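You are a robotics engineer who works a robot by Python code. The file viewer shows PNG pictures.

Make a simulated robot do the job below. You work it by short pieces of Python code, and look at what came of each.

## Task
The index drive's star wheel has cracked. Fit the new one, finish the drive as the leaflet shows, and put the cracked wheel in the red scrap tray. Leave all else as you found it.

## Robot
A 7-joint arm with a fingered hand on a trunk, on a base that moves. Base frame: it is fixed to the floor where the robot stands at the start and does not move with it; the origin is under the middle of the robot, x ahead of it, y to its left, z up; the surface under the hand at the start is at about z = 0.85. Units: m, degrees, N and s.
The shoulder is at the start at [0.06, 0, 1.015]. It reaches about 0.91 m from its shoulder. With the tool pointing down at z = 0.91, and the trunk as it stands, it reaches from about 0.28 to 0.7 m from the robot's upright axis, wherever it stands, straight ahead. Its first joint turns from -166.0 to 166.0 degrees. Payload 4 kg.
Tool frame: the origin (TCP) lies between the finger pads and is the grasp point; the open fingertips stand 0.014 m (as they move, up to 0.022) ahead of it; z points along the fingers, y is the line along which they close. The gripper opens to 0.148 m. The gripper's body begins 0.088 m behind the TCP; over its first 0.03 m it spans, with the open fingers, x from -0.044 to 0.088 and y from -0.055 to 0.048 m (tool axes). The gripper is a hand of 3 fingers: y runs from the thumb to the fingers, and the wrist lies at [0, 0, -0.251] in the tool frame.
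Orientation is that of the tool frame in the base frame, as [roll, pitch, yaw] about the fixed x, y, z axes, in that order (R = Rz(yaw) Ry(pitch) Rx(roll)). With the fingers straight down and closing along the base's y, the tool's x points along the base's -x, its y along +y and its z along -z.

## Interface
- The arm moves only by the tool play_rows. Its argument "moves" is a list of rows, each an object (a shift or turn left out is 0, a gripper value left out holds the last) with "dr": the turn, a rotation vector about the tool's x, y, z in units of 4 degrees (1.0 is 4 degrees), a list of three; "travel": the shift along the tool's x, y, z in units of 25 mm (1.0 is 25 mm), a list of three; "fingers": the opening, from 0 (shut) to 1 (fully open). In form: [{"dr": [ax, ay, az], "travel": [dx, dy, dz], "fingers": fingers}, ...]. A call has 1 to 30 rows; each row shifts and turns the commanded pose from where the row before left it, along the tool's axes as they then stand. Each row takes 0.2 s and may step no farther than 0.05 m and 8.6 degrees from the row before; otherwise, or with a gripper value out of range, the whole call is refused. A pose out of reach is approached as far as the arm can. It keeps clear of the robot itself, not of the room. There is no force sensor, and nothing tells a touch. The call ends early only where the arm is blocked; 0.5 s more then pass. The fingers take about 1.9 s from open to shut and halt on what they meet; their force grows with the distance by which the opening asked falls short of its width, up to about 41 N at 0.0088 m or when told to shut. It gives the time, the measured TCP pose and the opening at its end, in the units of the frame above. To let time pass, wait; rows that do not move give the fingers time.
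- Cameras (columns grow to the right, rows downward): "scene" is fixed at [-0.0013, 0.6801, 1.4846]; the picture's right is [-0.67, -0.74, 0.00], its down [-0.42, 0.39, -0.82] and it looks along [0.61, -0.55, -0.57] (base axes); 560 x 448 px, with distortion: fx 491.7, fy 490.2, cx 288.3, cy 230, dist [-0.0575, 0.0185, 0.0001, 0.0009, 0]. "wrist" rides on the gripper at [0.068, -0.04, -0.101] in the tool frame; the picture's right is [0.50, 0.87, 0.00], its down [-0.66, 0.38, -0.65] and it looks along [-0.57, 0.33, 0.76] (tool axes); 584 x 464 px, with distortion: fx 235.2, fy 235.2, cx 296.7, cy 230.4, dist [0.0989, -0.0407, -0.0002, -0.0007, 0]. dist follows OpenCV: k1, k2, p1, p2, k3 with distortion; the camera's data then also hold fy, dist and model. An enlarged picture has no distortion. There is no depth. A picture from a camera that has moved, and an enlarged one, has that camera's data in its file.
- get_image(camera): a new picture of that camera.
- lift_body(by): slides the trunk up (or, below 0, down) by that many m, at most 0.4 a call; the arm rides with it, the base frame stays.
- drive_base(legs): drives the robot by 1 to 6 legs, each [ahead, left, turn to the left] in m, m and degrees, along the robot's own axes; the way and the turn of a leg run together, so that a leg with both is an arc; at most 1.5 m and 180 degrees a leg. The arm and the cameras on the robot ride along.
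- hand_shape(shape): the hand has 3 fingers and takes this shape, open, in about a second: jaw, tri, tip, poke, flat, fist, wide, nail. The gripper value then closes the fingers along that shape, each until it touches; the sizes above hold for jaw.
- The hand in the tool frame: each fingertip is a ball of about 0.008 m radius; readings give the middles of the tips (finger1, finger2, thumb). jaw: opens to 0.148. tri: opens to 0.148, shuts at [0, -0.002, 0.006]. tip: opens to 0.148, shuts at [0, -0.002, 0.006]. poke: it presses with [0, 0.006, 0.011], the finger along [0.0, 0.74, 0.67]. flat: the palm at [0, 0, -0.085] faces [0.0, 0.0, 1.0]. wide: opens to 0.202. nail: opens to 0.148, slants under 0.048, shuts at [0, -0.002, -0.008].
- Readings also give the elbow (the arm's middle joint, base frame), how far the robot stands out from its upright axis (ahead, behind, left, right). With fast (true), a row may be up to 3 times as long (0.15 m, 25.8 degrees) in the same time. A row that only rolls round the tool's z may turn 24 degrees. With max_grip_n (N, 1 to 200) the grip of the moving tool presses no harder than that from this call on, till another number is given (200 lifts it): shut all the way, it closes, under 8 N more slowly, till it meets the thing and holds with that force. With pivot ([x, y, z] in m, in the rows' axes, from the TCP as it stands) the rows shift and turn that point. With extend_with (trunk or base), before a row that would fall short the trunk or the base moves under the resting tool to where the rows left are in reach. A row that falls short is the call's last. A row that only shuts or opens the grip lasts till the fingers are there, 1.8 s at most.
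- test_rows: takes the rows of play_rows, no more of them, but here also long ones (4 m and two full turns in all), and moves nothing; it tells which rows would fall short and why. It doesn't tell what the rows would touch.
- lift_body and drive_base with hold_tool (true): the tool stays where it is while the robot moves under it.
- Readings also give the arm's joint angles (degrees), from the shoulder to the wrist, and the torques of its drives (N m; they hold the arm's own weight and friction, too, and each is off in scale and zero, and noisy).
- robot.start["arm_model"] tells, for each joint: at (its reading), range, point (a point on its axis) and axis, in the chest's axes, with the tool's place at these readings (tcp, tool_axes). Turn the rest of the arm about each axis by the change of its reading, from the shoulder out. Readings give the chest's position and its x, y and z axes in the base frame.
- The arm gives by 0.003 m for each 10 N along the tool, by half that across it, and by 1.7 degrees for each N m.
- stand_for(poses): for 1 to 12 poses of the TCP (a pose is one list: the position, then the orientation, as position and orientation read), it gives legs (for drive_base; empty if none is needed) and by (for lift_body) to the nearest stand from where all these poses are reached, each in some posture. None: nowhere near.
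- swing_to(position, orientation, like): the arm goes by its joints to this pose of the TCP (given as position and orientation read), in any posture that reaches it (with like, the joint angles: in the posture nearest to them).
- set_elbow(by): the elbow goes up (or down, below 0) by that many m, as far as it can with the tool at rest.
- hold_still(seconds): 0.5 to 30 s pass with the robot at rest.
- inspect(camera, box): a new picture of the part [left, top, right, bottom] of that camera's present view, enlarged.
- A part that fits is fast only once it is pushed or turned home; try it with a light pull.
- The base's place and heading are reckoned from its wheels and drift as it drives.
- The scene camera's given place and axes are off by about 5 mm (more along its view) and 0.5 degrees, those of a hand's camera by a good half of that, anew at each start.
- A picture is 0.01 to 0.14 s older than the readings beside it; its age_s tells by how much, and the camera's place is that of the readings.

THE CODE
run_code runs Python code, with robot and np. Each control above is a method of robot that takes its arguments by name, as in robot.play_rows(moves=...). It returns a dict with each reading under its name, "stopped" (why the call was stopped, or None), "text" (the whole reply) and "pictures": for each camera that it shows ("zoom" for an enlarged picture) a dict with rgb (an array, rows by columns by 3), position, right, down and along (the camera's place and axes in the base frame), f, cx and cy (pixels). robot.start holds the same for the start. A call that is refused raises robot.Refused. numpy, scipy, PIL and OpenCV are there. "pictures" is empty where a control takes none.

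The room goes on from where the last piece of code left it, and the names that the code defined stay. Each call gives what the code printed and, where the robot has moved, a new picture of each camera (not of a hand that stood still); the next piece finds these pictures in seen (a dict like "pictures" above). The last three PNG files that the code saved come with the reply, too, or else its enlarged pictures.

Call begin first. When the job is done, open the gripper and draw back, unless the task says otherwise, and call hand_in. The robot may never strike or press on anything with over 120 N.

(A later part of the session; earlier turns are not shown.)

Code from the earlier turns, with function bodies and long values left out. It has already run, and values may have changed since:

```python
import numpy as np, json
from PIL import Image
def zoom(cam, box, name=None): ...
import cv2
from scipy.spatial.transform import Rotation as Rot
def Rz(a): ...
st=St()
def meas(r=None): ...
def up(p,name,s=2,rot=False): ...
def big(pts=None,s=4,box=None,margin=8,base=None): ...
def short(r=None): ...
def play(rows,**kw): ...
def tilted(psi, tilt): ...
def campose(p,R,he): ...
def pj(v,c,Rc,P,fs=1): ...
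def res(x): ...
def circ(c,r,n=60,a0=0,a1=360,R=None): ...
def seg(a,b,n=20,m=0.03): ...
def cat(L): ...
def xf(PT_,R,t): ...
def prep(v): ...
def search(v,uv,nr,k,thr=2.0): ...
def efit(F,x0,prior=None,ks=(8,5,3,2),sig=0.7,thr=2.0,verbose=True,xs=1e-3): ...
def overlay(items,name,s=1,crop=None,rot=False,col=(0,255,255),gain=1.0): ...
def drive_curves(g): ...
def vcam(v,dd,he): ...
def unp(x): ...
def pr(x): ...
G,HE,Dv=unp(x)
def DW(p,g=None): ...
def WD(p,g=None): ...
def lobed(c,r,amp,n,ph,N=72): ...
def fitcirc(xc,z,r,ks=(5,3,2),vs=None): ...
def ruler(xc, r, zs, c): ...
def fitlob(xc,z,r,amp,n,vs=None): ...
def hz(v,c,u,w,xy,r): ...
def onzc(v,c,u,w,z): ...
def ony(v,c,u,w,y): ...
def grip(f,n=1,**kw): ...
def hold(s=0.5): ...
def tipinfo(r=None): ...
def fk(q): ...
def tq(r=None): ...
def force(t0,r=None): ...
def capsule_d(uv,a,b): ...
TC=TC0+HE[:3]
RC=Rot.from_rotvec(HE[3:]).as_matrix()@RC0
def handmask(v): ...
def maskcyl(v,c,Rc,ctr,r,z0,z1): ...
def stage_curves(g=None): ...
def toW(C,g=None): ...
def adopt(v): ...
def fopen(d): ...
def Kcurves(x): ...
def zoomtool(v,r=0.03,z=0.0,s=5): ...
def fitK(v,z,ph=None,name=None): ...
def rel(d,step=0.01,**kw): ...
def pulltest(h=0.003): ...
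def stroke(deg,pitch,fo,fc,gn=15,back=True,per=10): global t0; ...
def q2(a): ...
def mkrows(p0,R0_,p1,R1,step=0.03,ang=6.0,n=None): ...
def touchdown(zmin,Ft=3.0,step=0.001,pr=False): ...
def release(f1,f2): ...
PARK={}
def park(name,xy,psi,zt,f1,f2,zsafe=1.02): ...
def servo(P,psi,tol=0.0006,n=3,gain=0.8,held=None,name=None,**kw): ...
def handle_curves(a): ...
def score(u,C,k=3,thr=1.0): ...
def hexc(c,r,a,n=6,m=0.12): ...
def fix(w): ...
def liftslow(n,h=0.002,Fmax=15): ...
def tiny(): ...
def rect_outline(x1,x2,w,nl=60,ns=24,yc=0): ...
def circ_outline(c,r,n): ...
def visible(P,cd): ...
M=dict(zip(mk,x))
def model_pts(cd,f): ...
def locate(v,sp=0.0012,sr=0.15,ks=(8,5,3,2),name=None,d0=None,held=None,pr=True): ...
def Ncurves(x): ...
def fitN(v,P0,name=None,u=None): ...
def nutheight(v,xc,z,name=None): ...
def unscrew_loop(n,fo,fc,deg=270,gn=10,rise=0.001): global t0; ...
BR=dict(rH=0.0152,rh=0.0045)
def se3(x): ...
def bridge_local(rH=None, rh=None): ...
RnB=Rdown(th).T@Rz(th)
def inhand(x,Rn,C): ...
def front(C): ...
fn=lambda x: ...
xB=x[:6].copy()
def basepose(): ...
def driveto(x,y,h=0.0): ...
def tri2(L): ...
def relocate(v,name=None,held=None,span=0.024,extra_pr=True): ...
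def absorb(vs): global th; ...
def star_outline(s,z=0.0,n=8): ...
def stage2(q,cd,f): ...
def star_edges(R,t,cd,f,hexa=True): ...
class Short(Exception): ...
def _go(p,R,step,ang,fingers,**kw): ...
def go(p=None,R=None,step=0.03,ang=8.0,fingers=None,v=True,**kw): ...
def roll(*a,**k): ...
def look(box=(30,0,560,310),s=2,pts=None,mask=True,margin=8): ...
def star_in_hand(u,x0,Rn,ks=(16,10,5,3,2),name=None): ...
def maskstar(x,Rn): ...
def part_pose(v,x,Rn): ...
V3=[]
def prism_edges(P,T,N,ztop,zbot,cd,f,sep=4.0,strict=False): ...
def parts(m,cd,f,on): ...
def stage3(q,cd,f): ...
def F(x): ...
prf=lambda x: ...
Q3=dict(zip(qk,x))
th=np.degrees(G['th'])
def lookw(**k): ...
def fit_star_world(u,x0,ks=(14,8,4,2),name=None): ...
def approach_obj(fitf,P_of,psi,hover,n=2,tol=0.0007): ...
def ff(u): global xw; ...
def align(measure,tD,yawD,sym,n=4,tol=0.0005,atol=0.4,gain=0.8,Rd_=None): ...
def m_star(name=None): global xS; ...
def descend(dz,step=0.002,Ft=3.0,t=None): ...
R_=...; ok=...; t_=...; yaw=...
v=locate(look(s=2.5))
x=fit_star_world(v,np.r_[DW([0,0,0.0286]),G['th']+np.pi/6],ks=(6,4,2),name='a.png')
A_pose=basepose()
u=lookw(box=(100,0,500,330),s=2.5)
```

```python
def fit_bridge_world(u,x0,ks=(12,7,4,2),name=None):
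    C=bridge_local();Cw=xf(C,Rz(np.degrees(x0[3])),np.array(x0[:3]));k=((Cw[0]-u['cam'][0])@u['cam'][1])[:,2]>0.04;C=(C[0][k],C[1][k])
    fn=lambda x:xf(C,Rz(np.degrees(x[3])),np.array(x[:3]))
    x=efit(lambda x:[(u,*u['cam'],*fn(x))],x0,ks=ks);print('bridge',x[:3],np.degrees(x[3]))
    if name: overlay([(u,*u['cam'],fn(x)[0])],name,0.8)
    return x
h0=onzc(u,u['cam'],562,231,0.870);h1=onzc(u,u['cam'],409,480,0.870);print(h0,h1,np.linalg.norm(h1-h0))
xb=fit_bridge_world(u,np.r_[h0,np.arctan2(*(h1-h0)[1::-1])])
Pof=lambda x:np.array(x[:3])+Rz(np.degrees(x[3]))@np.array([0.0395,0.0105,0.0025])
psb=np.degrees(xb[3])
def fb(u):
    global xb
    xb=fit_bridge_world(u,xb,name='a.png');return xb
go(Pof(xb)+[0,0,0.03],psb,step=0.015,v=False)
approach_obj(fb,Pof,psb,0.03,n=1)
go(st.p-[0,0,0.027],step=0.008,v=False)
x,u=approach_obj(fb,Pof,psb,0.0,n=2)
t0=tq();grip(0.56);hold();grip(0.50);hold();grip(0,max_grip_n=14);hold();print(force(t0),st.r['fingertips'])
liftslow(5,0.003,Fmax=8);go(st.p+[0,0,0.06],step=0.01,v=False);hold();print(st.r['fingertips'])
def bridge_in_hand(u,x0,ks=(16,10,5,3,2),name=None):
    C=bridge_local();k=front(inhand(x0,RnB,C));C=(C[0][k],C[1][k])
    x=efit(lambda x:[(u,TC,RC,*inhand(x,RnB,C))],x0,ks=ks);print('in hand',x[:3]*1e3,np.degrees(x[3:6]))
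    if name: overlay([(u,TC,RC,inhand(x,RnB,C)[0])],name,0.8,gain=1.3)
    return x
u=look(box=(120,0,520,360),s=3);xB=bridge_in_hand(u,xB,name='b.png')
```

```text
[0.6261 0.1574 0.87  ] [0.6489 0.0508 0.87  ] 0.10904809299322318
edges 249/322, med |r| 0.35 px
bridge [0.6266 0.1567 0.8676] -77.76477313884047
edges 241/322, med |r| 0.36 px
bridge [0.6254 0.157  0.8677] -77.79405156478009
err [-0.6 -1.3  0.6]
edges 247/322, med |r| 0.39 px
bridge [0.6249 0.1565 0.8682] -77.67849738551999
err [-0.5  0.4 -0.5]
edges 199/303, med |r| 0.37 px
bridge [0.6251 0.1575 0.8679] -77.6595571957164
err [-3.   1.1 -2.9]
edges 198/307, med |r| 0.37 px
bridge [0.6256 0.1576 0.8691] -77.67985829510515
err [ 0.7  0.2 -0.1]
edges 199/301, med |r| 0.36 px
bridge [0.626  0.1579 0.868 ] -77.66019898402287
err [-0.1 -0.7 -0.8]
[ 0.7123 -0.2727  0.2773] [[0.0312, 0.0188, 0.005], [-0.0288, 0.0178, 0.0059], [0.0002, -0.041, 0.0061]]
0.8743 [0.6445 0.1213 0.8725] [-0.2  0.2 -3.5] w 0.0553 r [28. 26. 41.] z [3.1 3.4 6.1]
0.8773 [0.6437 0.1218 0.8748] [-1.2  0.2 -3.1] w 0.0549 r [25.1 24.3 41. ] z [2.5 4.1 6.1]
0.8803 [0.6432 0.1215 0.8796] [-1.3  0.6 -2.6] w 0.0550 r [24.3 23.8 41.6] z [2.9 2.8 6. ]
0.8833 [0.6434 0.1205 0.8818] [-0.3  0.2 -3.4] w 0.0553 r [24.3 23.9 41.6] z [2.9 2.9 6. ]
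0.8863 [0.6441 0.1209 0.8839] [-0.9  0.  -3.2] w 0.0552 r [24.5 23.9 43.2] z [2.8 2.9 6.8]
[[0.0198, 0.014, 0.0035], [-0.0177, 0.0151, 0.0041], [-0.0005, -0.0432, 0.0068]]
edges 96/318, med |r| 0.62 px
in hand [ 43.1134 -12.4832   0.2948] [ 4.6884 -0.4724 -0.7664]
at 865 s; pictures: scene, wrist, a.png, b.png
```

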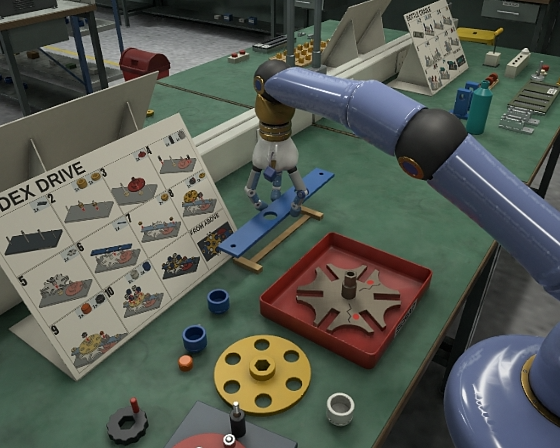

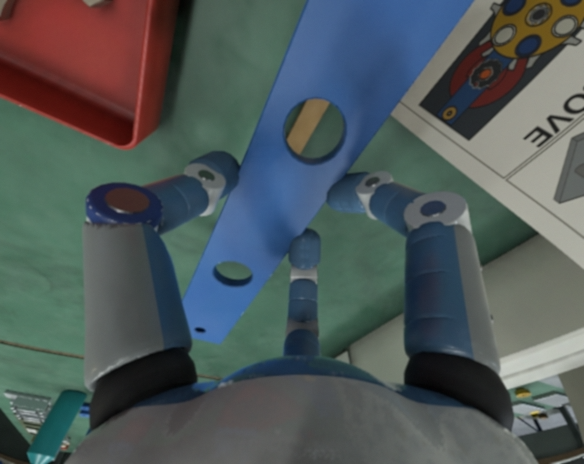

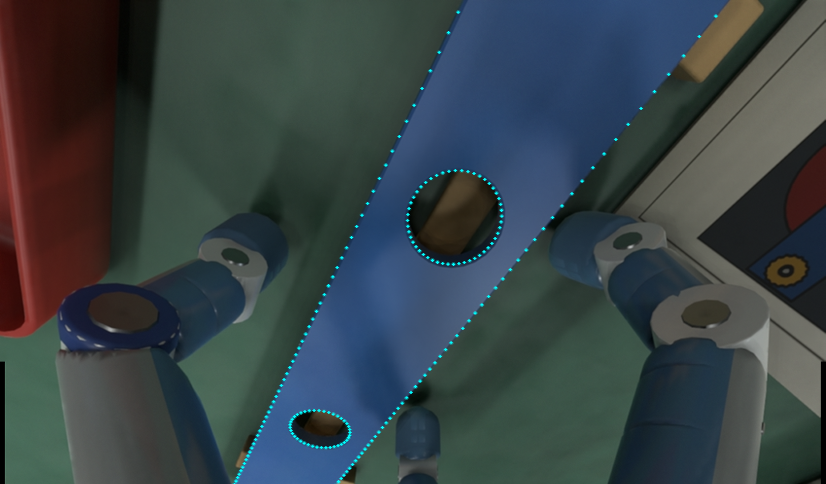

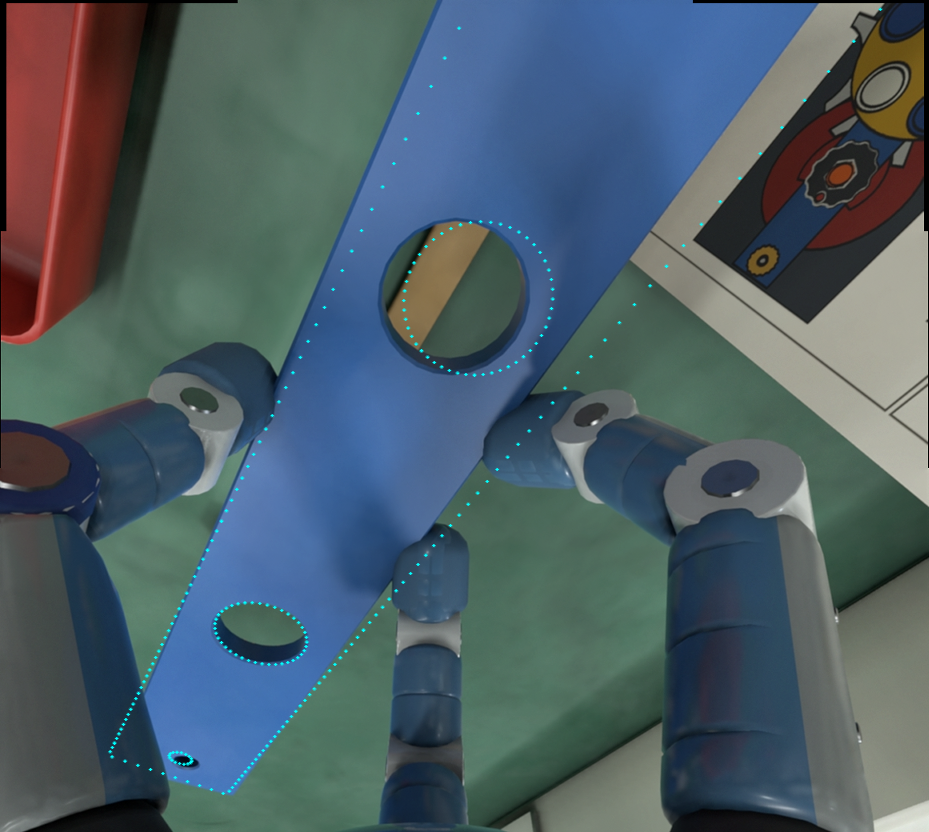

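```python
def bridge_init():
    T=np.array(st.r['fingertips']);return np.r_[0.041,(T[:2,1].mean()+T[2,1])/2,0.002,np.radians([2,-0.5,0])]
xB=bridge_in_hand(u,bridge_init(),ks=(30,20,10,5,3,2),name='b.png')
go([0.60,0.11,1.05],step=0.012,v=False);go([0.42,0.11,1.08],-70,step=0.015,ang=3,v=False)
driveto(*A_pose)
go(DW([0.04,0.014,0.16]),th,step=0.015,ang=3);hold()
def maskbridge(x):
    def f(v,c,Rc):
        w=M['wb']+0.001;P=np.array([[a,b,z] for a in(M['xb1'],-0.06) for b in(-w,w) for z in(0,-0.007)])
        uv=pj(v,TC,RC,inhand(x,RnB,(P,P))[0]);m=np.zeros(v['ok'].shape,np.uint8);cv2.fillConvexPoly(m,cv2.convexHull(uv.astype(np.int32)),1)
        v['ok'][cv2.dilate(m,np.ones((9,9),np.uint8))>0]=0
    return f
st.extra=[]
u=look(box=(40,0,560,360),s=2.5);xB=bridge_in_hand(u,bridge_init(),ks=(30,20,10,5,3,2));print(st.r['fingertips'])
v=relocate(u,name='a.png',held=maskbridge(xB),span=0.015)
```

```text
edges 195/314, med |r| 0.36 px
in hand [ 40.0519 -14.9954   5.9347] [ 2.1335 -1.9628  0.7687]
base [-0.1371  0.4174 -0.9   ] None [0.3028 0.4817 1.0779]
t 877.1 p [0.2828 0.6151 1.0237] psi -67.3 z [-0.0016 -0.0007 -1.    ] err mm [-0.2  0.3 -0.6] w 0.056 stop None
edges 204/314, med |r| 0.30 px
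in hand [ 40.5269 -16.1664   4.9512] [ 2.5605 -1.4203  1.2105]
[[0.021, 0.014, 0.0027], [-0.0179, 0.0147, 0.0032], [-0.0002, -0.0438, 0.006]]
[87.6093  0.0045  0.0045 -1.    ] [83.5151  0.0045  0.0045 -0.5   ]
edges 28/302, med |r| 0.18 px
seen-read [0.  1.8 0.3] [-0.02  0.09 -0.18] sd [0.81 1.91 2.45] | seen-cmd [-0.12  2.02 -0.33] [ 0.02  0.22 -0.26]
drive at [0.259  0.6489 0.8643] -68.0566448540183
edges 29/301, med |r| 0.17 px
seen-read [-0.1 -0.   0.2] [-0.02  0.04 -0.03] sd [0.44 0.84 0.95] | seen-cmd [-0.27  0.14 -0.38] [ 0.02  0.17 -0.11]
at 878 s; pictures: scene, wrist, b.png, a.png
```

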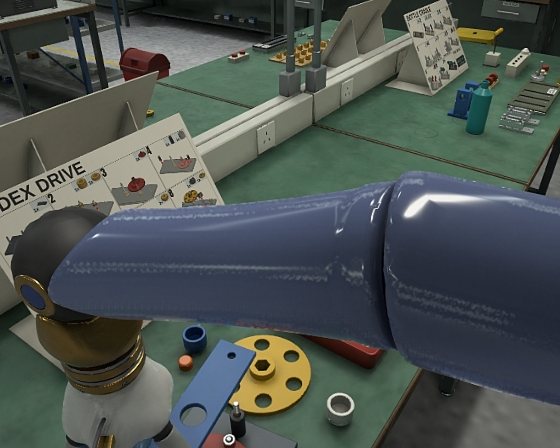

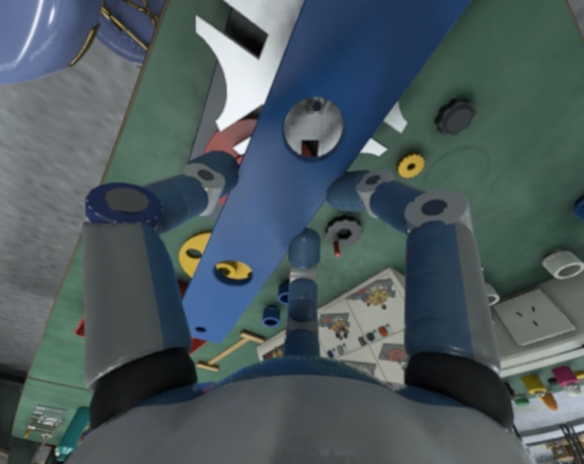

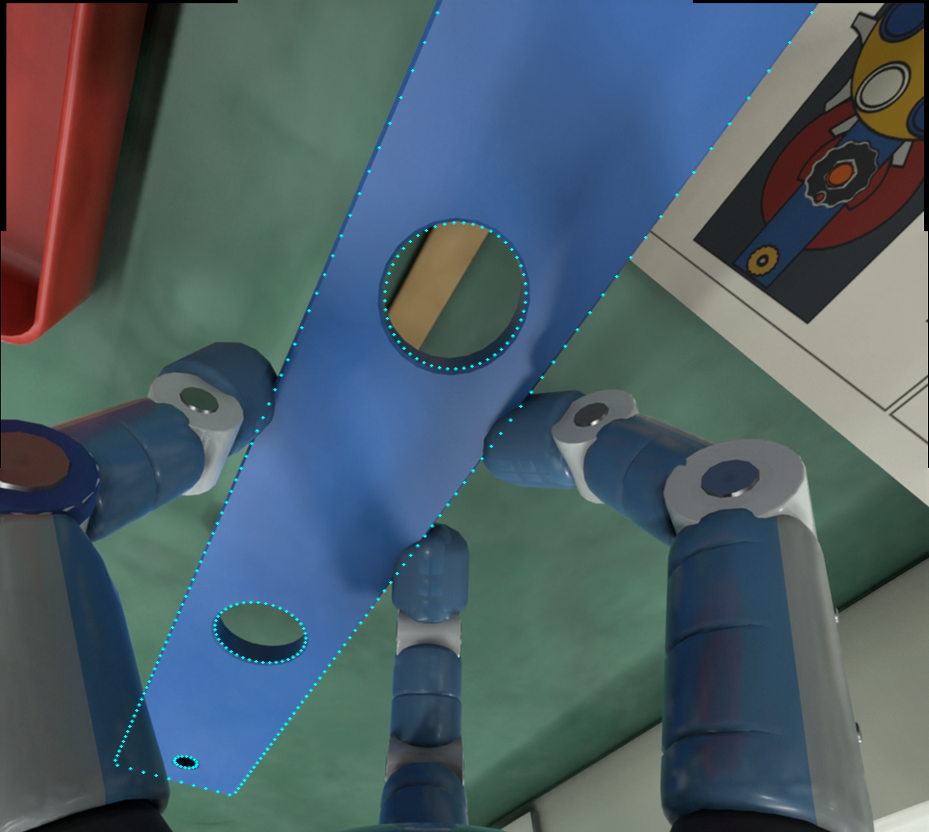

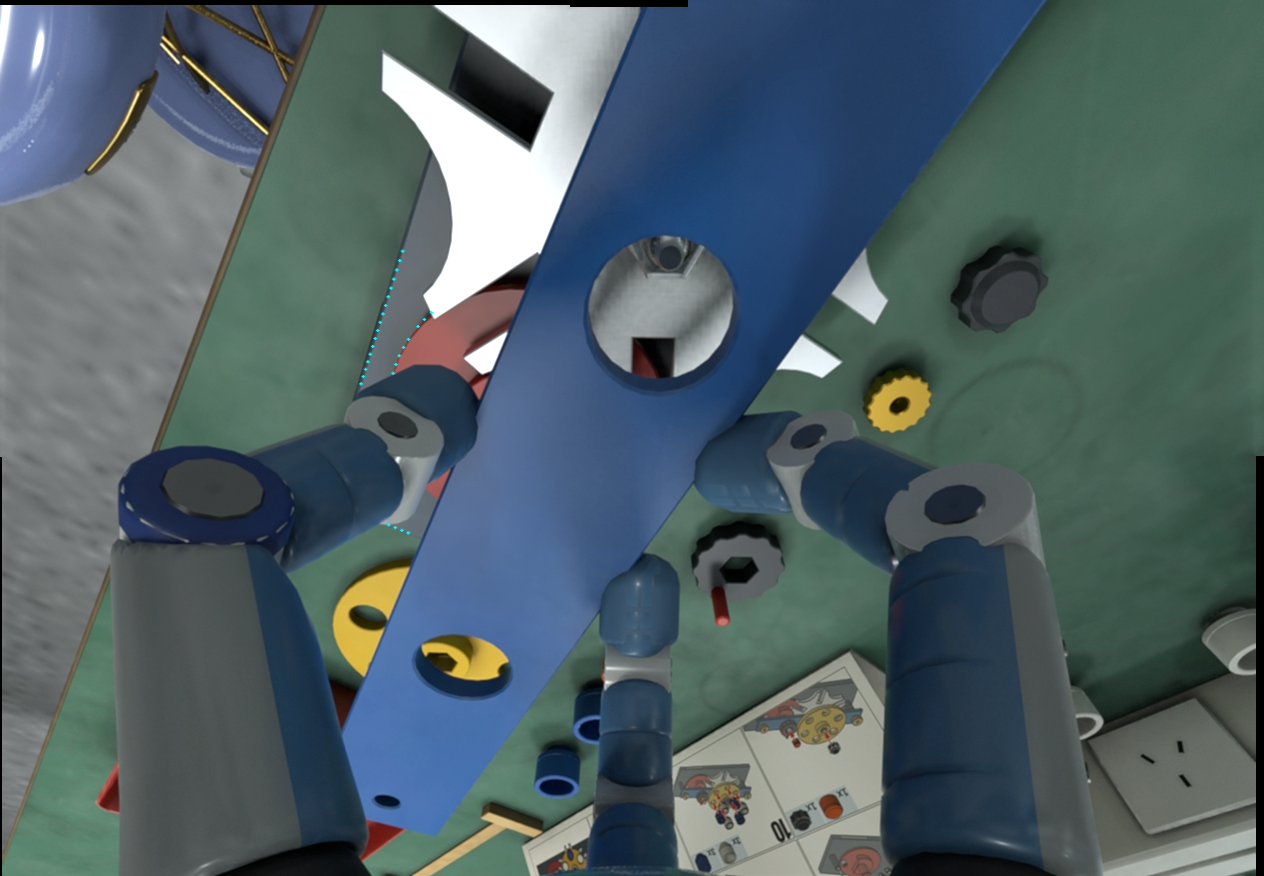

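```python
Gnow=dict(G);on_now=dict(st.on)
G.update(ox=Q3['gx'],oy=Q3['gy'],th=Q3['gth']);st.on['star']=False
for vv in V3: locate(vv,pr=False)
def knobC(x): return cat([lobed(x[:3],0.0278,0.0022,12,x[3],96)])
def nutC(x): return lobed(x[:3],0.01485,0.0009,16,x[3],64)
def dialC(x):
    L=[circ([x[0]+G['Rh']*np.cos(x[3]+i*np.pi/3),x[1]+G['Rh']*np.sin(x[3]+i*np.pi/3),x[2]],G['rh'],16) for i in range(6)]
    return cat(L+[circ(x[:3],G['Rd'],60)])
def fit_multi(fn,x0,phs,vs,ks=(14,8,4,2)):
    best=None
    for ph in phs:
        x=efit(lambda x:[(vv,*vv['cam'],*toW(fn(x))) for vv in vs],np.r_[x0,ph],ks=ks,verbose=False,thr=1.2)
        sc=sum(score(vv,toW(fn(x)),3,1.2) for vv in vs)
        if best is None or sc>best[0]: best=(sc,x)
    print(best[1][:3],np.degrees(best[1][3]),round(best[0]));return best[1]
LM={}
LM['n1']=fit_multi(nutC,[*PARK['n1']['D'][:2],0.0],np.radians([0,7,15]),V3)
LM['n2']=fit_multi(nutC,[*PARK['n2']['D'][:2],0.0],np.radians([0,7,15]),V3)
LM['K']=fit_multi(Kcurves,[*PARK['K']['D'][:2],0.004],np.radians([0,15,30]),V3)
LM['knob']=fit_multi(knobC,[*PARK['knob']['D'][:2],-0.002],np.radians([0,10,20]),V3)
LM['dial']=fit_multi(dialC,[*PARK['dial']['D'][:2],-0.006],np.radians([25,30,35]),V3)
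LMF=dict(n1=nutC,n2=nutC,K=Kcurves,knob=knobC,dial=dialC)
overlay([(V3[0],*V3[0]['cam'],toW(cat([LMF[k](LM[k]) for k in LM]))[0])],'a.png',0.9,gain=1.3)
G.update(Gnow);st.on=on_now
```

```text
[ 0.0734  0.151  -0.0009] 7.110025049196852 215
[ 0.016   0.1504 -0.0017] 10.100057099077898 254
[-0.0431  0.1506  0.0019] 3.050866701581745 310
[ 0.1414  0.1494 -0.0014] 33.22783431642581 267
[ 0.3043  0.0195 -0.0045] 28.204026235129575 354
at 878 s; pictures: a.png
```

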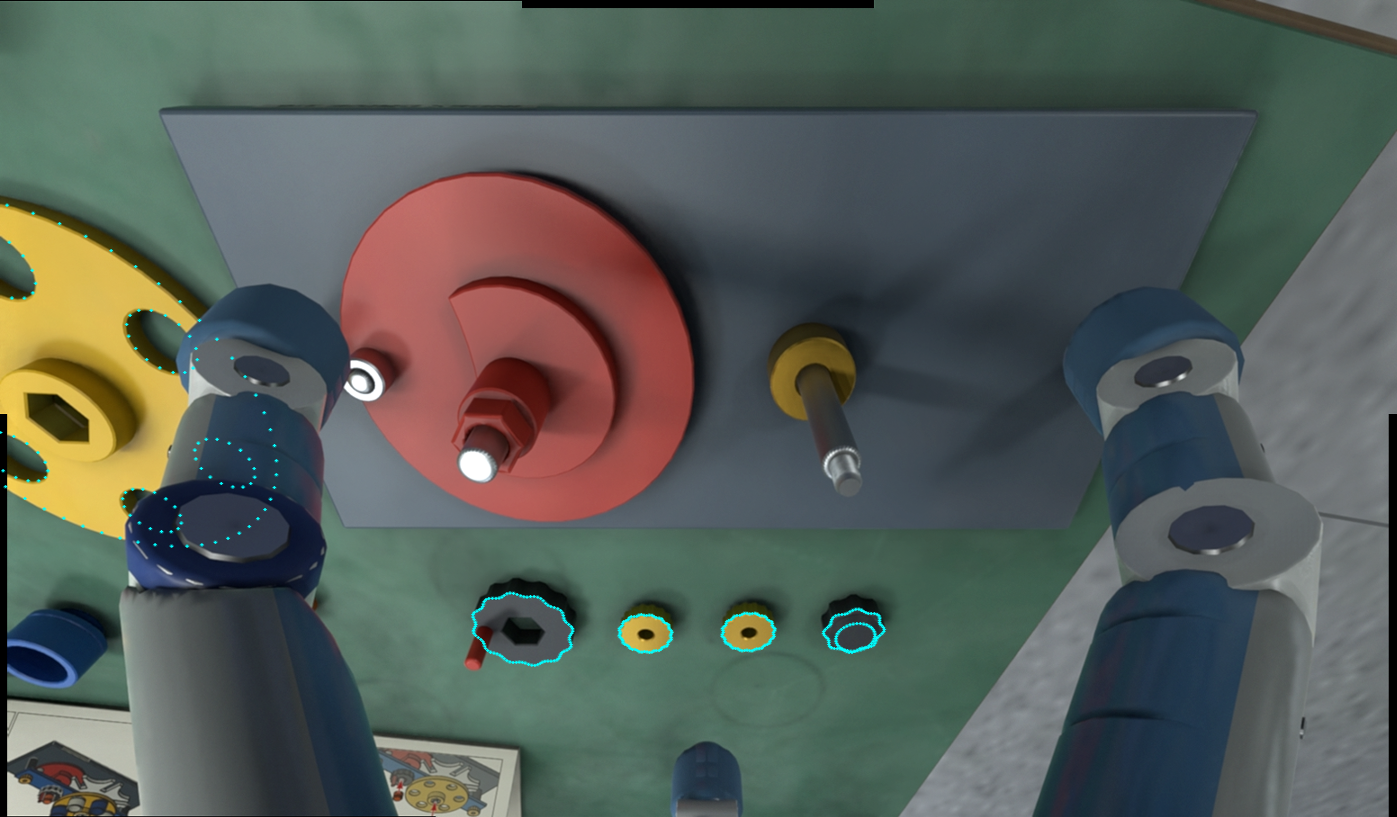

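```python
G['sa']=np.radians(29.5)
def model_pts(cd,f):
    P,T,k=parts(M,cd,f,st.on);L=[(P[k],T[k])]
    tips=[circ([G['xN1'],0,G['zN']],G['rN'],16),circ([G['xN2'],0,G['zN']],G['rN'],16)]
    if not st.on['K']: tips.append(circ([0,0,G['zS']],G['rS'],20))
    if not st.on['orange']: tips.append(circ([G['xO'],0,G['zD']],G['rD'],20))
    L+=tips+[LMF[k](LM[k]) for k in LM]
    P,T=cat(L);k=visible(P,cd);P,T=P[k],T[k];n0=len(P);L=[(P,T)]
    if st.on['dial']:
        for i in range(6):
            a=G['ah']+i*np.pi/3;L.append(circ([G['Rh']*np.cos(a),G['Rh']*np.sin(a),G['zd']],G['rh'],24))
    elif st.on['star']:
        Rs=Rz(np.degrees(G['sa']));t=np.array([-0.0002,-0.0001,0.029]);C=xf(star_edges(Rs,t,cd,f),Rs,t)
        s=st.on['star'];st.on['star']=False;k=visible(C[0],cd);st.on['star']=s;L.append((C[0][k],C[1][k]))
    P,T=cat(L);return P,T,np.arange(len(P))>=n0
_locate=locate
def locate(v,**k):
    a=G['ah'];r=_locate(v,**k)
    if not st.on['dial']: G['sa']+=G['ah']-a;G['ah']=a
    return r
def maskbridge(x):
    def f(v,c,Rc):
        w=M['wb']+0.001;P=np.array([[a,b,z] for a in(M['xb1'],-0.06) for b in(-w,w) for z in(0,-0.007)])
        uv=pj(v,TC,RC,inhand(x,RnB,(P,P))[0]);m=np.zeros(v['ok'].shape,np.uint8);cv2.fillConvexPoly(m,cv2.convexHull(uv.astype(np.int32)),1)
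        for xc in(0,G['xO']):
            h=[]
            for z in(0,-0.007):
                mm=np.zeros_like(m);cv2.fillConvexPoly(mm,pj(v,TC,RC,inhand(x,RnB,circ([xc,0,z],BR['rH'],30))[0]).astype(np.int32),1);h.append(mm)
            m[(h[0]&h[1])>0]=0
        v['ok'][cv2.dilate(m,np.ones((9,9),np.uint8))>0]=0
    return f
vs=[]
for i,(P,psi) in enumerate([(DW([0.0,-0.05,0.17]),th),(DW([0.01,0.075,0.17]),th),(DW([0.04,0.014,0.16]),th)]):
    go(P,psi,step=0.012,v=False);hold()
    u=look(box=(40,0,560,360),s=2.5);xB=bridge_in_hand(u,bridge_init(),ks=(30,20,10,5,3,2))
    vs.append(locate(u,sp=0.003,sr=0.3,ks=(12,8,5,3,2),name='abc'[i]+'.png' if i!=1 else None,held=maskbridge(xB)))
absorb(vs);print(np.degrees(G['sa']))
```

```text
edges 204/314, med |r| 0.42 px
in hand [ 40.5365 -16.1592   5.1696] [ 2.8261 -1.4769  1.1855]
edges 325/1106, med |r| 0.33 px
seen-read [ 1.2  0.7 -1. ] [ 0.04 -0.08 -0.34] sd [0.18 0.21 0.24] | seen-cmd [ 0.97  2.8  -0.88] [-0.03  0.33 -0.08]
edges 204/314, med |r| 0.37 px
in hand [ 40.4592 -16.0609   5.57  ] [ 3.4976 -1.5557  1.0714]
edges 268/1087, med |r| 0.38 px
seen-read [0.3 1.3 0.9] [ 0.11 -0.   -0.38] sd [0.11 0.13 0.12] | seen-cmd [-0.71  1.11 -0.62] [ 0.04  0.41 -0.12]
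edges 204/314, med |r| 0.30 px
in hand [ 40.4898 -15.8483   5.0658] [ 2.9292 -1.1744  0.9576]
edges 357/1087, med |r| 0.37 px
seen-read [ 0.2  0.6 -0.2] [ 0.01 -0.04 -0.41] sd [0.09 0.09 0.11] | seen-cmd [-2.14  0.62 -1.53] [ 0.01  0.18 -0.15]
drive at [0.2583 0.6479 0.8643] -67.67726234096854
29.691902408467094
at 885 s; pictures: scene, wrist, a.png, c.png
```

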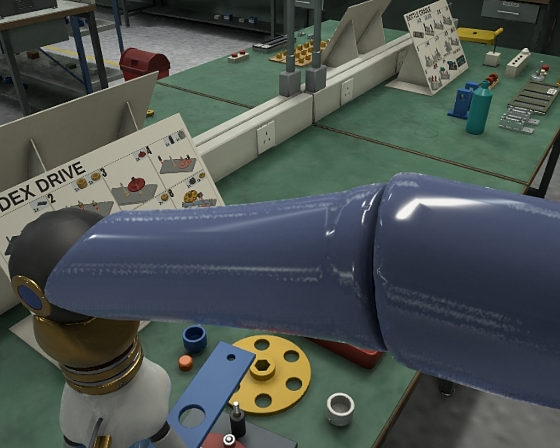

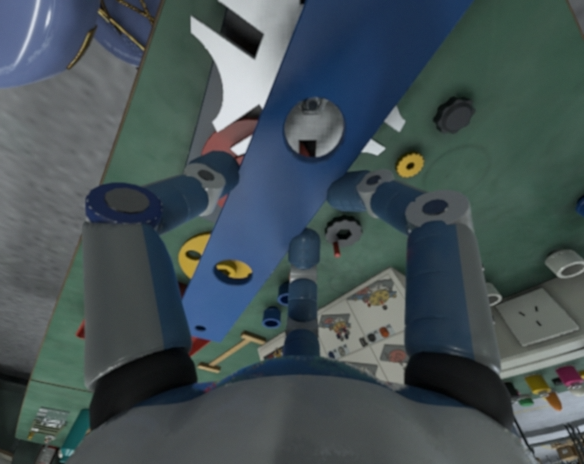

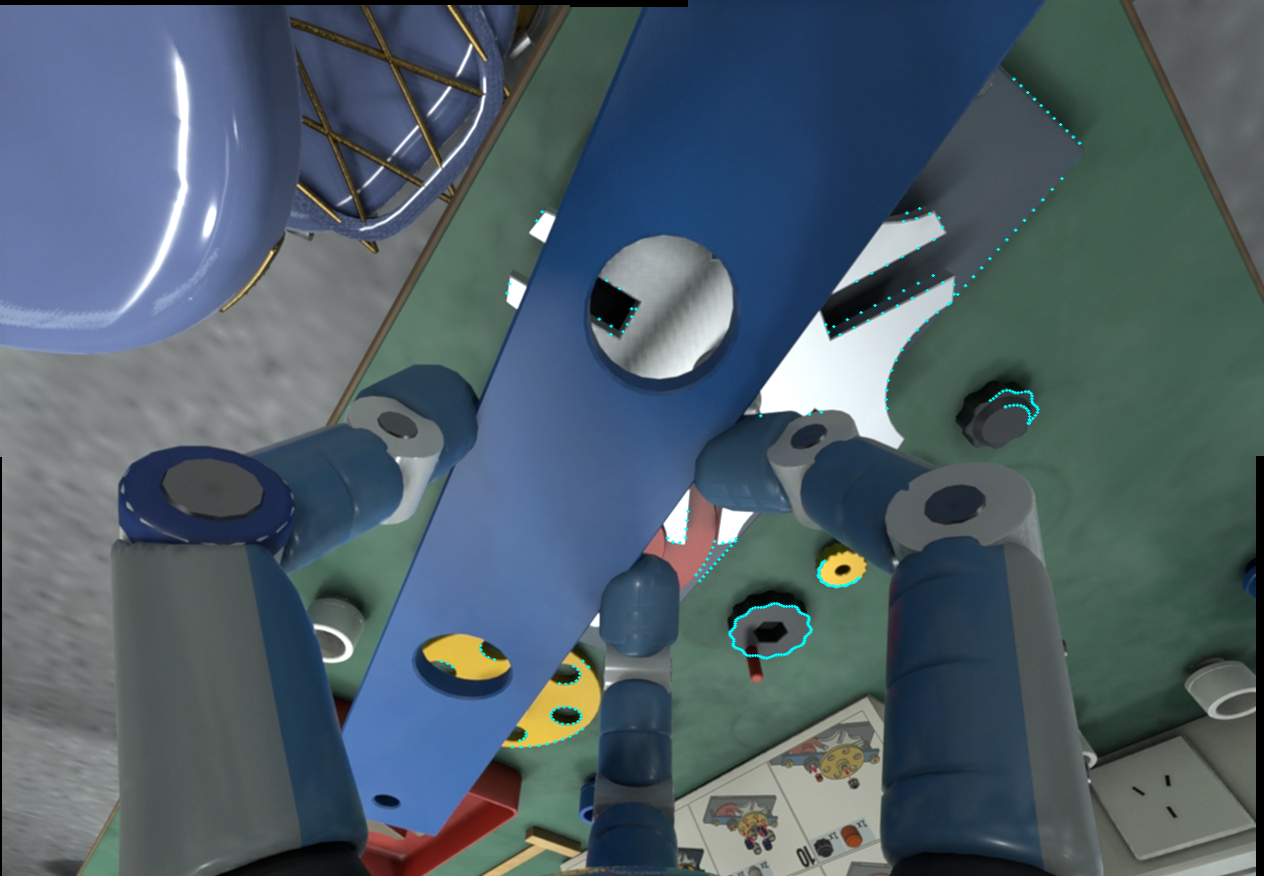

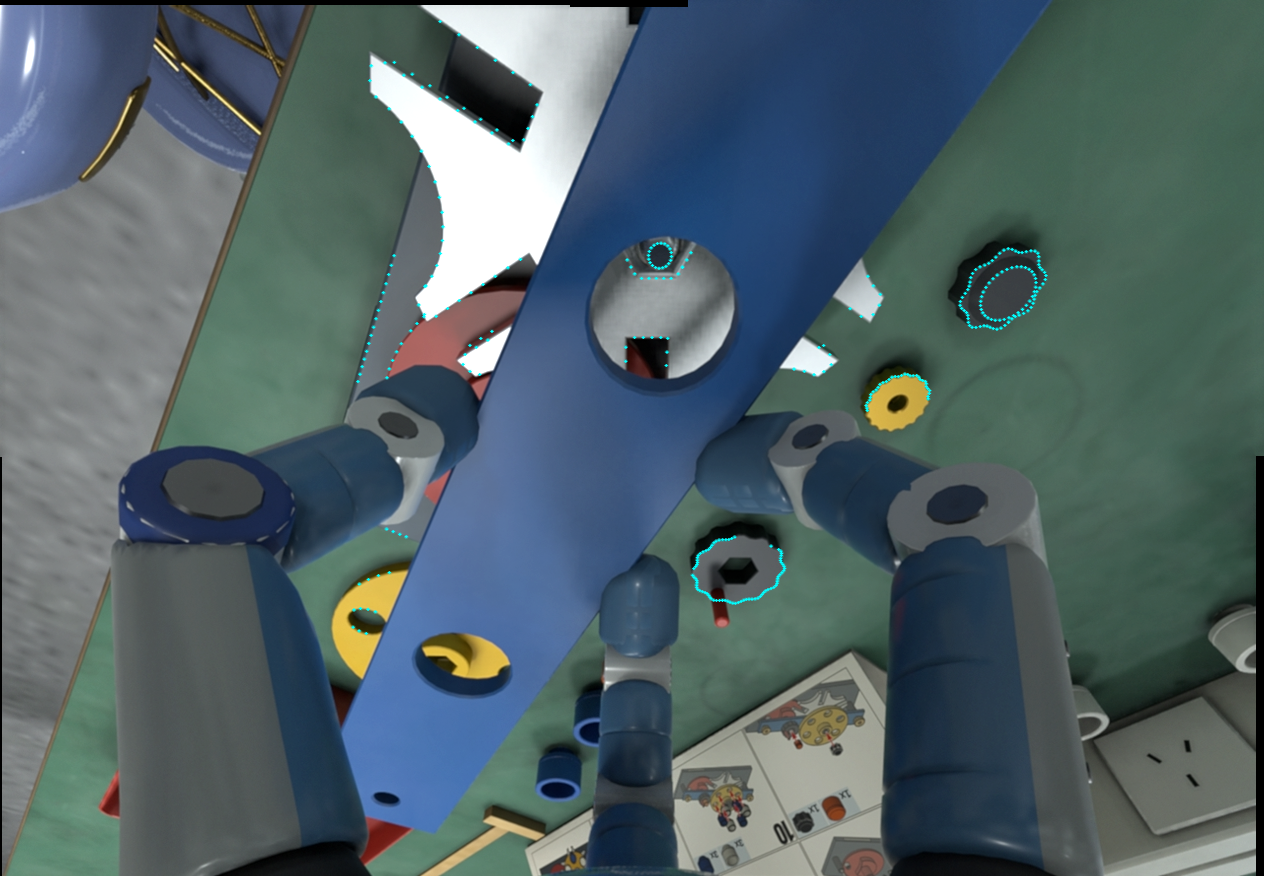

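```python
def bridge_edges(x):
    R=RnB@Rot.from_rotvec(x[3:6]).as_matrix();cl=R.T@(TC-x[:3])
    P,T,k=prism_edges(*rect_outline(M['xb1'],M['xb2'],M['wb'],110,10),0.0,-0.0071,cl,590,3.0);L=[(P[k],T[k])]
    for xc,r,n in((0,BR['rH'],50),(G['xO'],BR['rH'],40),(G['xN1'],BR['rh'],16)):
        P,T,N=circ_outline([xc,0],r,n);P,T,k=prism_edges(P,T,-N,0.0,-0.0071,cl,590,1e9 if r>0.01 else 0.0);L.append((P[k],T[k]))
    return cat(L)
def bridge_in_hand(u,x0,ks=(16,10,5,3,2),name=None):
    x=x0
    for kk in(ks[:-2],ks[-2:]):
        C=bridge_edges(x);k=front(inhand(x,RnB,C));C=(C[0][k],C[1][k])
        x=efit(lambda x:[(u,TC,RC,*inhand(x,RnB,C))],x,ks=kk,verbose=False)
    print('in hand',np.round(x[:3]*1e3,2),np.round(np.degrees(x[3:6]),2))
    if name: overlay([(u,TC,RC,inhand(x,RnB,C)[0])],name,1.0,gain=1.3)
    return x
def m_bridge(name=None,name2=None):
    global xB
    u=look(box=(40,0,560,360),s=2.5);xB=bridge_in_hand(u,xB,ks=(20,10,5,3,2),name=name2);v=locate(u,held=maskbridge(xB),pr=False,name=name)
    return (v,*part_pose(v,xB,RnB))
align(m_bridge,[0,0,0.112],0,360,n=3,atol=0.3)
v,R_,t_=align(lambda:m_bridge('a.png','b.png'),[0,0,0.092],0,360,n=4,atol=0.3)
up(zoom('scene',[180,370,300,448]),'c.png',1.5)
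```

```text
in hand [ 40.49 -15.84   5.14] [ 3.22 -1.29  0.93]
part err mm (drive axes) [  1.84   3.48 -41.49] deg [-3.04  1.2  -0.76]
in hand [ 40.22 -15.84   5.29] [ 3.72 -1.3   0.92]
part err mm (drive axes) [ 0.   -1.76 -2.03] deg [-0.7   0.25  0.24]
in hand [ 40.05 -15.83   5.47] [ 3.93 -1.32  0.92]
part err mm (drive axes) [-0.59 -0.49  0.12] deg [-0.34  0.05 -0.27]
in hand [ 40.03 -15.83   5.47] [ 3.94 -1.31  0.92]
part err mm (drive axes) [ -0.6   -0.51 -19.89] deg [-0.36  0.04 -0.26]
in hand [ 39.99 -15.82   5.3 ] [ 3.51 -1.25  0.9 ]
part err mm (drive axes) [-0.45  0.3  -0.3 ] deg [-0.01 -0.05  0.24]
in hand [ 40.45 -15.82   5.16] [ 3.25 -1.29  0.89]
part err mm (drive axes) [ 0.14  0.07 -0.18] deg [ 0.24 -0.01  0.26]
at 892 s; pictures: scene, wrist, b.png, a.png, c.png
```

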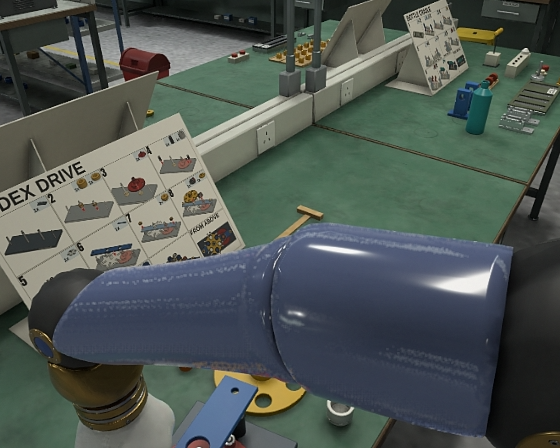

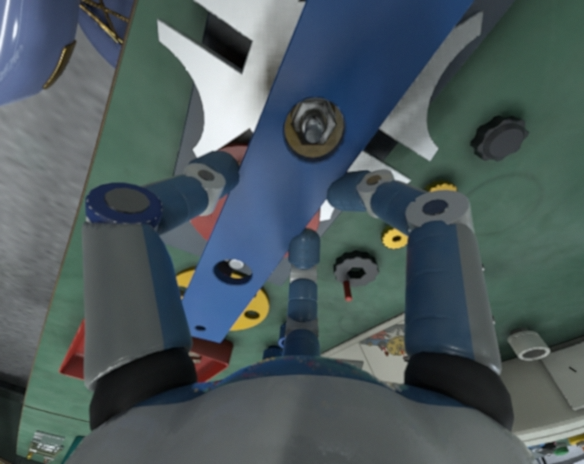

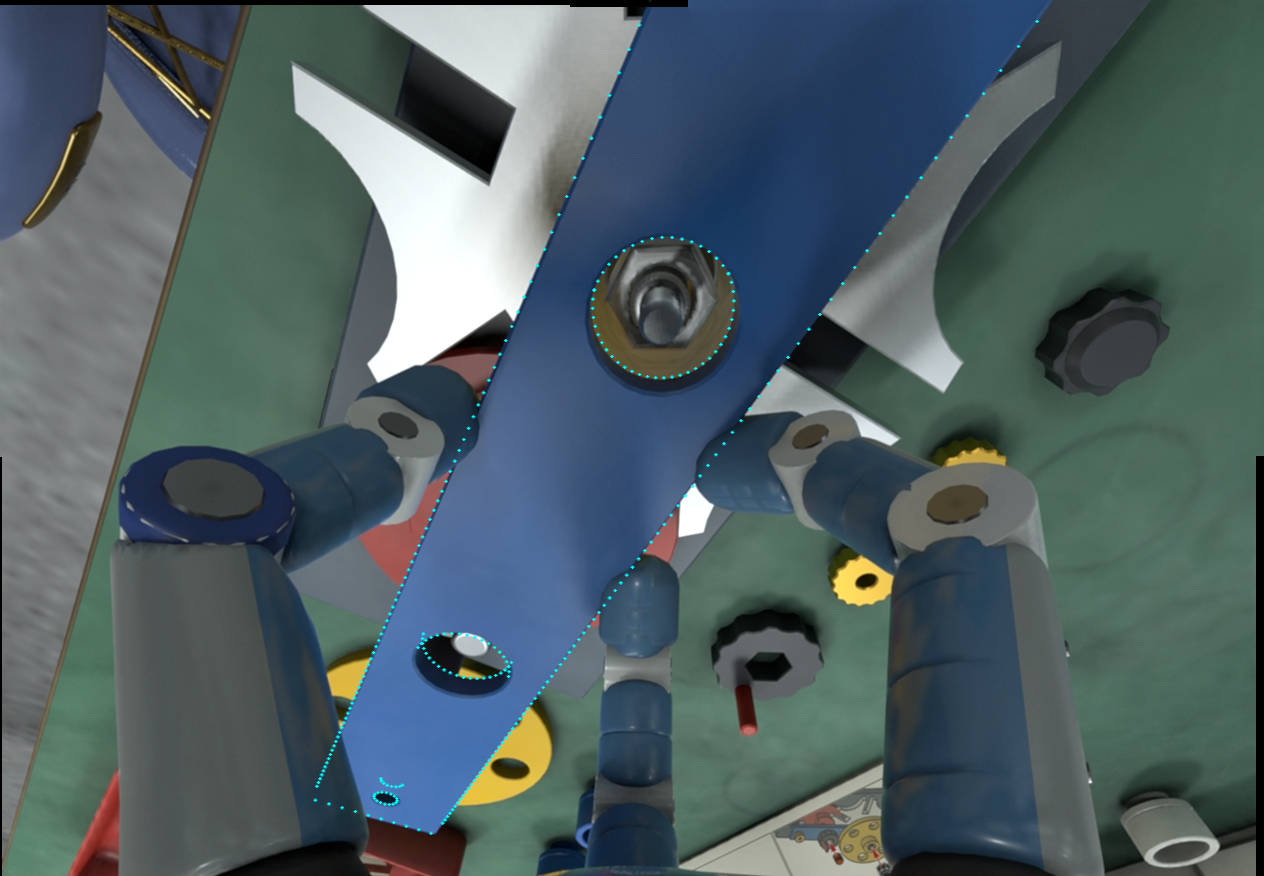

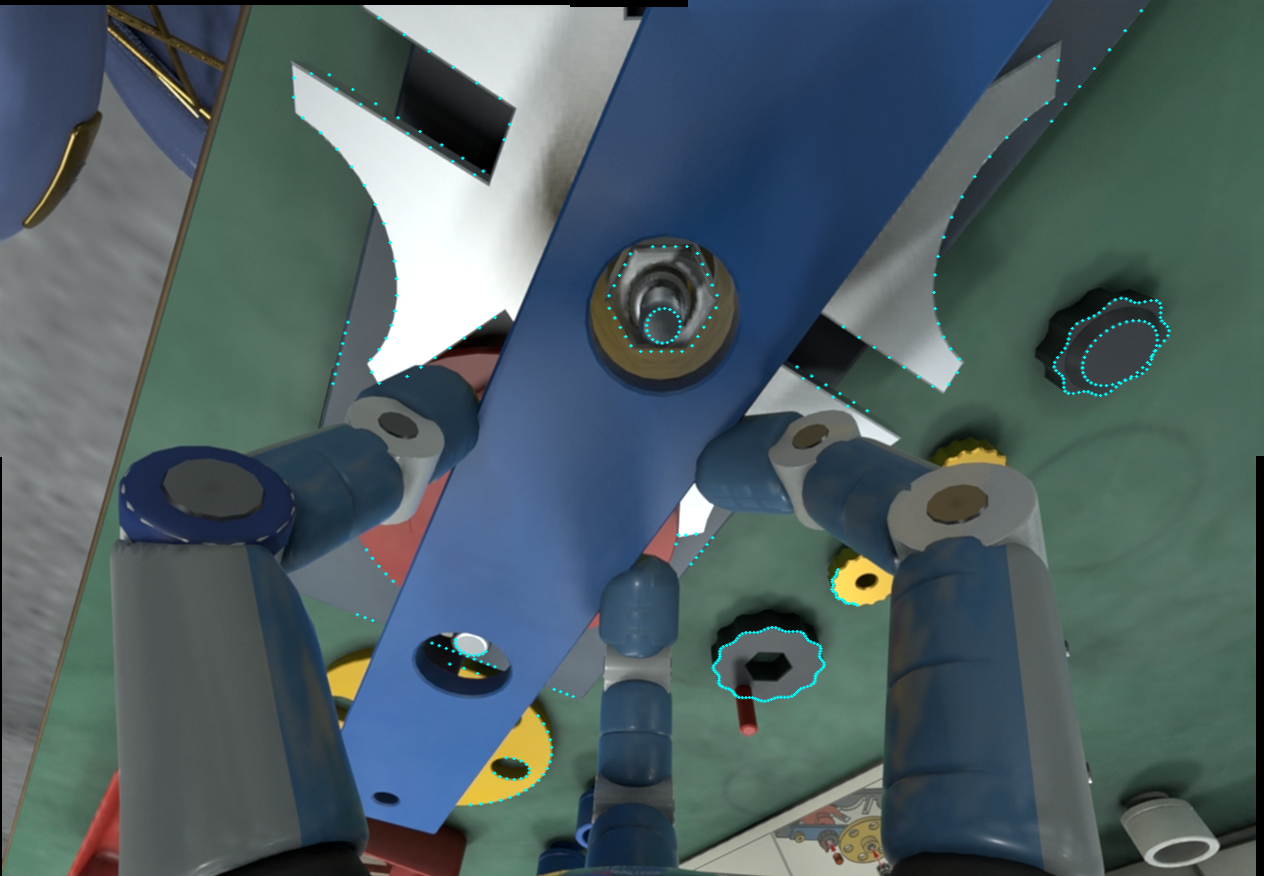

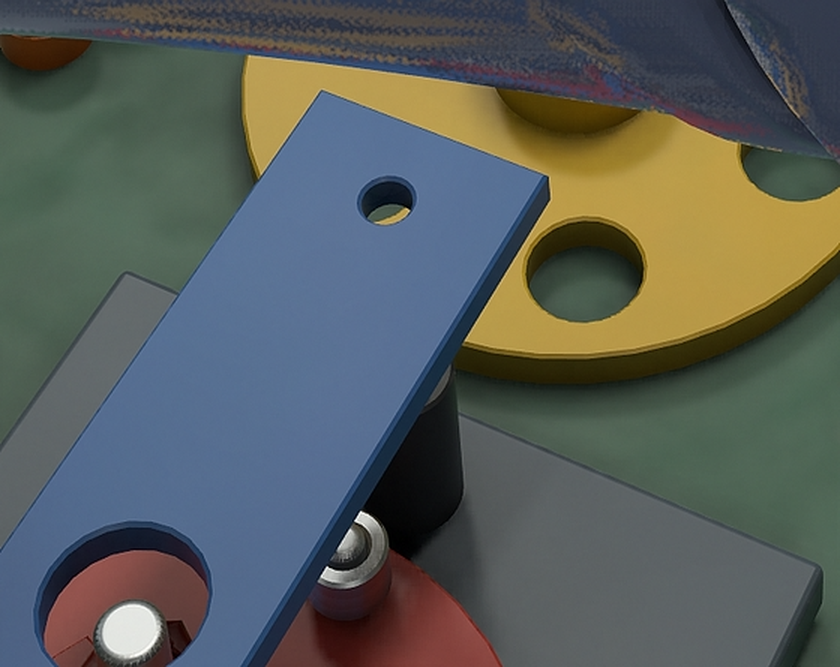

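```python
ok=descend(0.016,0.002,Ft=2.5)
v,R_,t_=align(lambda:m_bridge('a.png'),[0,0,0.0748],0,360,n=4,atol=0.2,tol=0.0004)
for xc in(G['xN1'],G['xO'],0,G['xN2']): print(np.round((WD(t_+R_@[xc,0,-0.007])-[xc,0,0])*1e3,2))
up(zoom('scene',[190,375,284,448]),'c.png',1.5)
```

```text
0.9568 [0.288  0.6151 0.9552] [ 0.2 -0.1 -0.3] 0.0562
   0.9548 [0.2875 0.616  0.9539] [-0.6 -0.5  0.8] 0.0562
   0.9528 [0.2879 0.6161 0.9506] [ 0.2 -0.1 -0.2] 0.0562
   0.9508 [0.2874 0.617  0.9505] [ 0.5  0.  -0.6] 0.0562
   0.9488 [0.2856 0.6171 0.9469] [ 0.1  0.3 -1.7] 0.0562
   0.9468 [0.2875 0.6161 0.9459] [ 0.3 -0.3  0.3] 0.0562
   0.9448 [0.2864 0.6162 0.9431] [-0.7 -0.5  1. ] 0.0562
   0.9438 [0.287  0.6173 0.9426] [0.1 0.  0.5] 0.0562
in hand [ 39.67 -15.81   5.71] [ 4.51 -1.3   0.89]
part err mm (drive axes) [0.79 1.39 0.46] deg [-0.94  0.06  0.26]
in hand [ 40.1  -15.62   5.83] [ 3.99 -1.81  0.68]
part err mm (drive axes) [ 0.43 -0.6   0.24] deg [0.34 0.46 0.17]
in hand [ 39.38 -15.62   6.04] [ 4.69 -1.75  0.7 ]
part err mm (drive axes) [ 0.51  0.52 -0.45] deg [-0.26 -0.03  0.16]
in hand [ 39.54 -15.61   6.06] [ 4.53 -1.79  0.69]
part err mm (drive axes) [-0.06 -0.15 -0.17] deg [-0.09  0.03  0.17]
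[ 0.07 -0.43 68.08]
[ 0.07 -0.17 68.03]
[ 0.07  0.16 67.97]
[ 0.07  0.5  67.91]
at 901 s; pictures: scene, wrist, a.png, c.png
```

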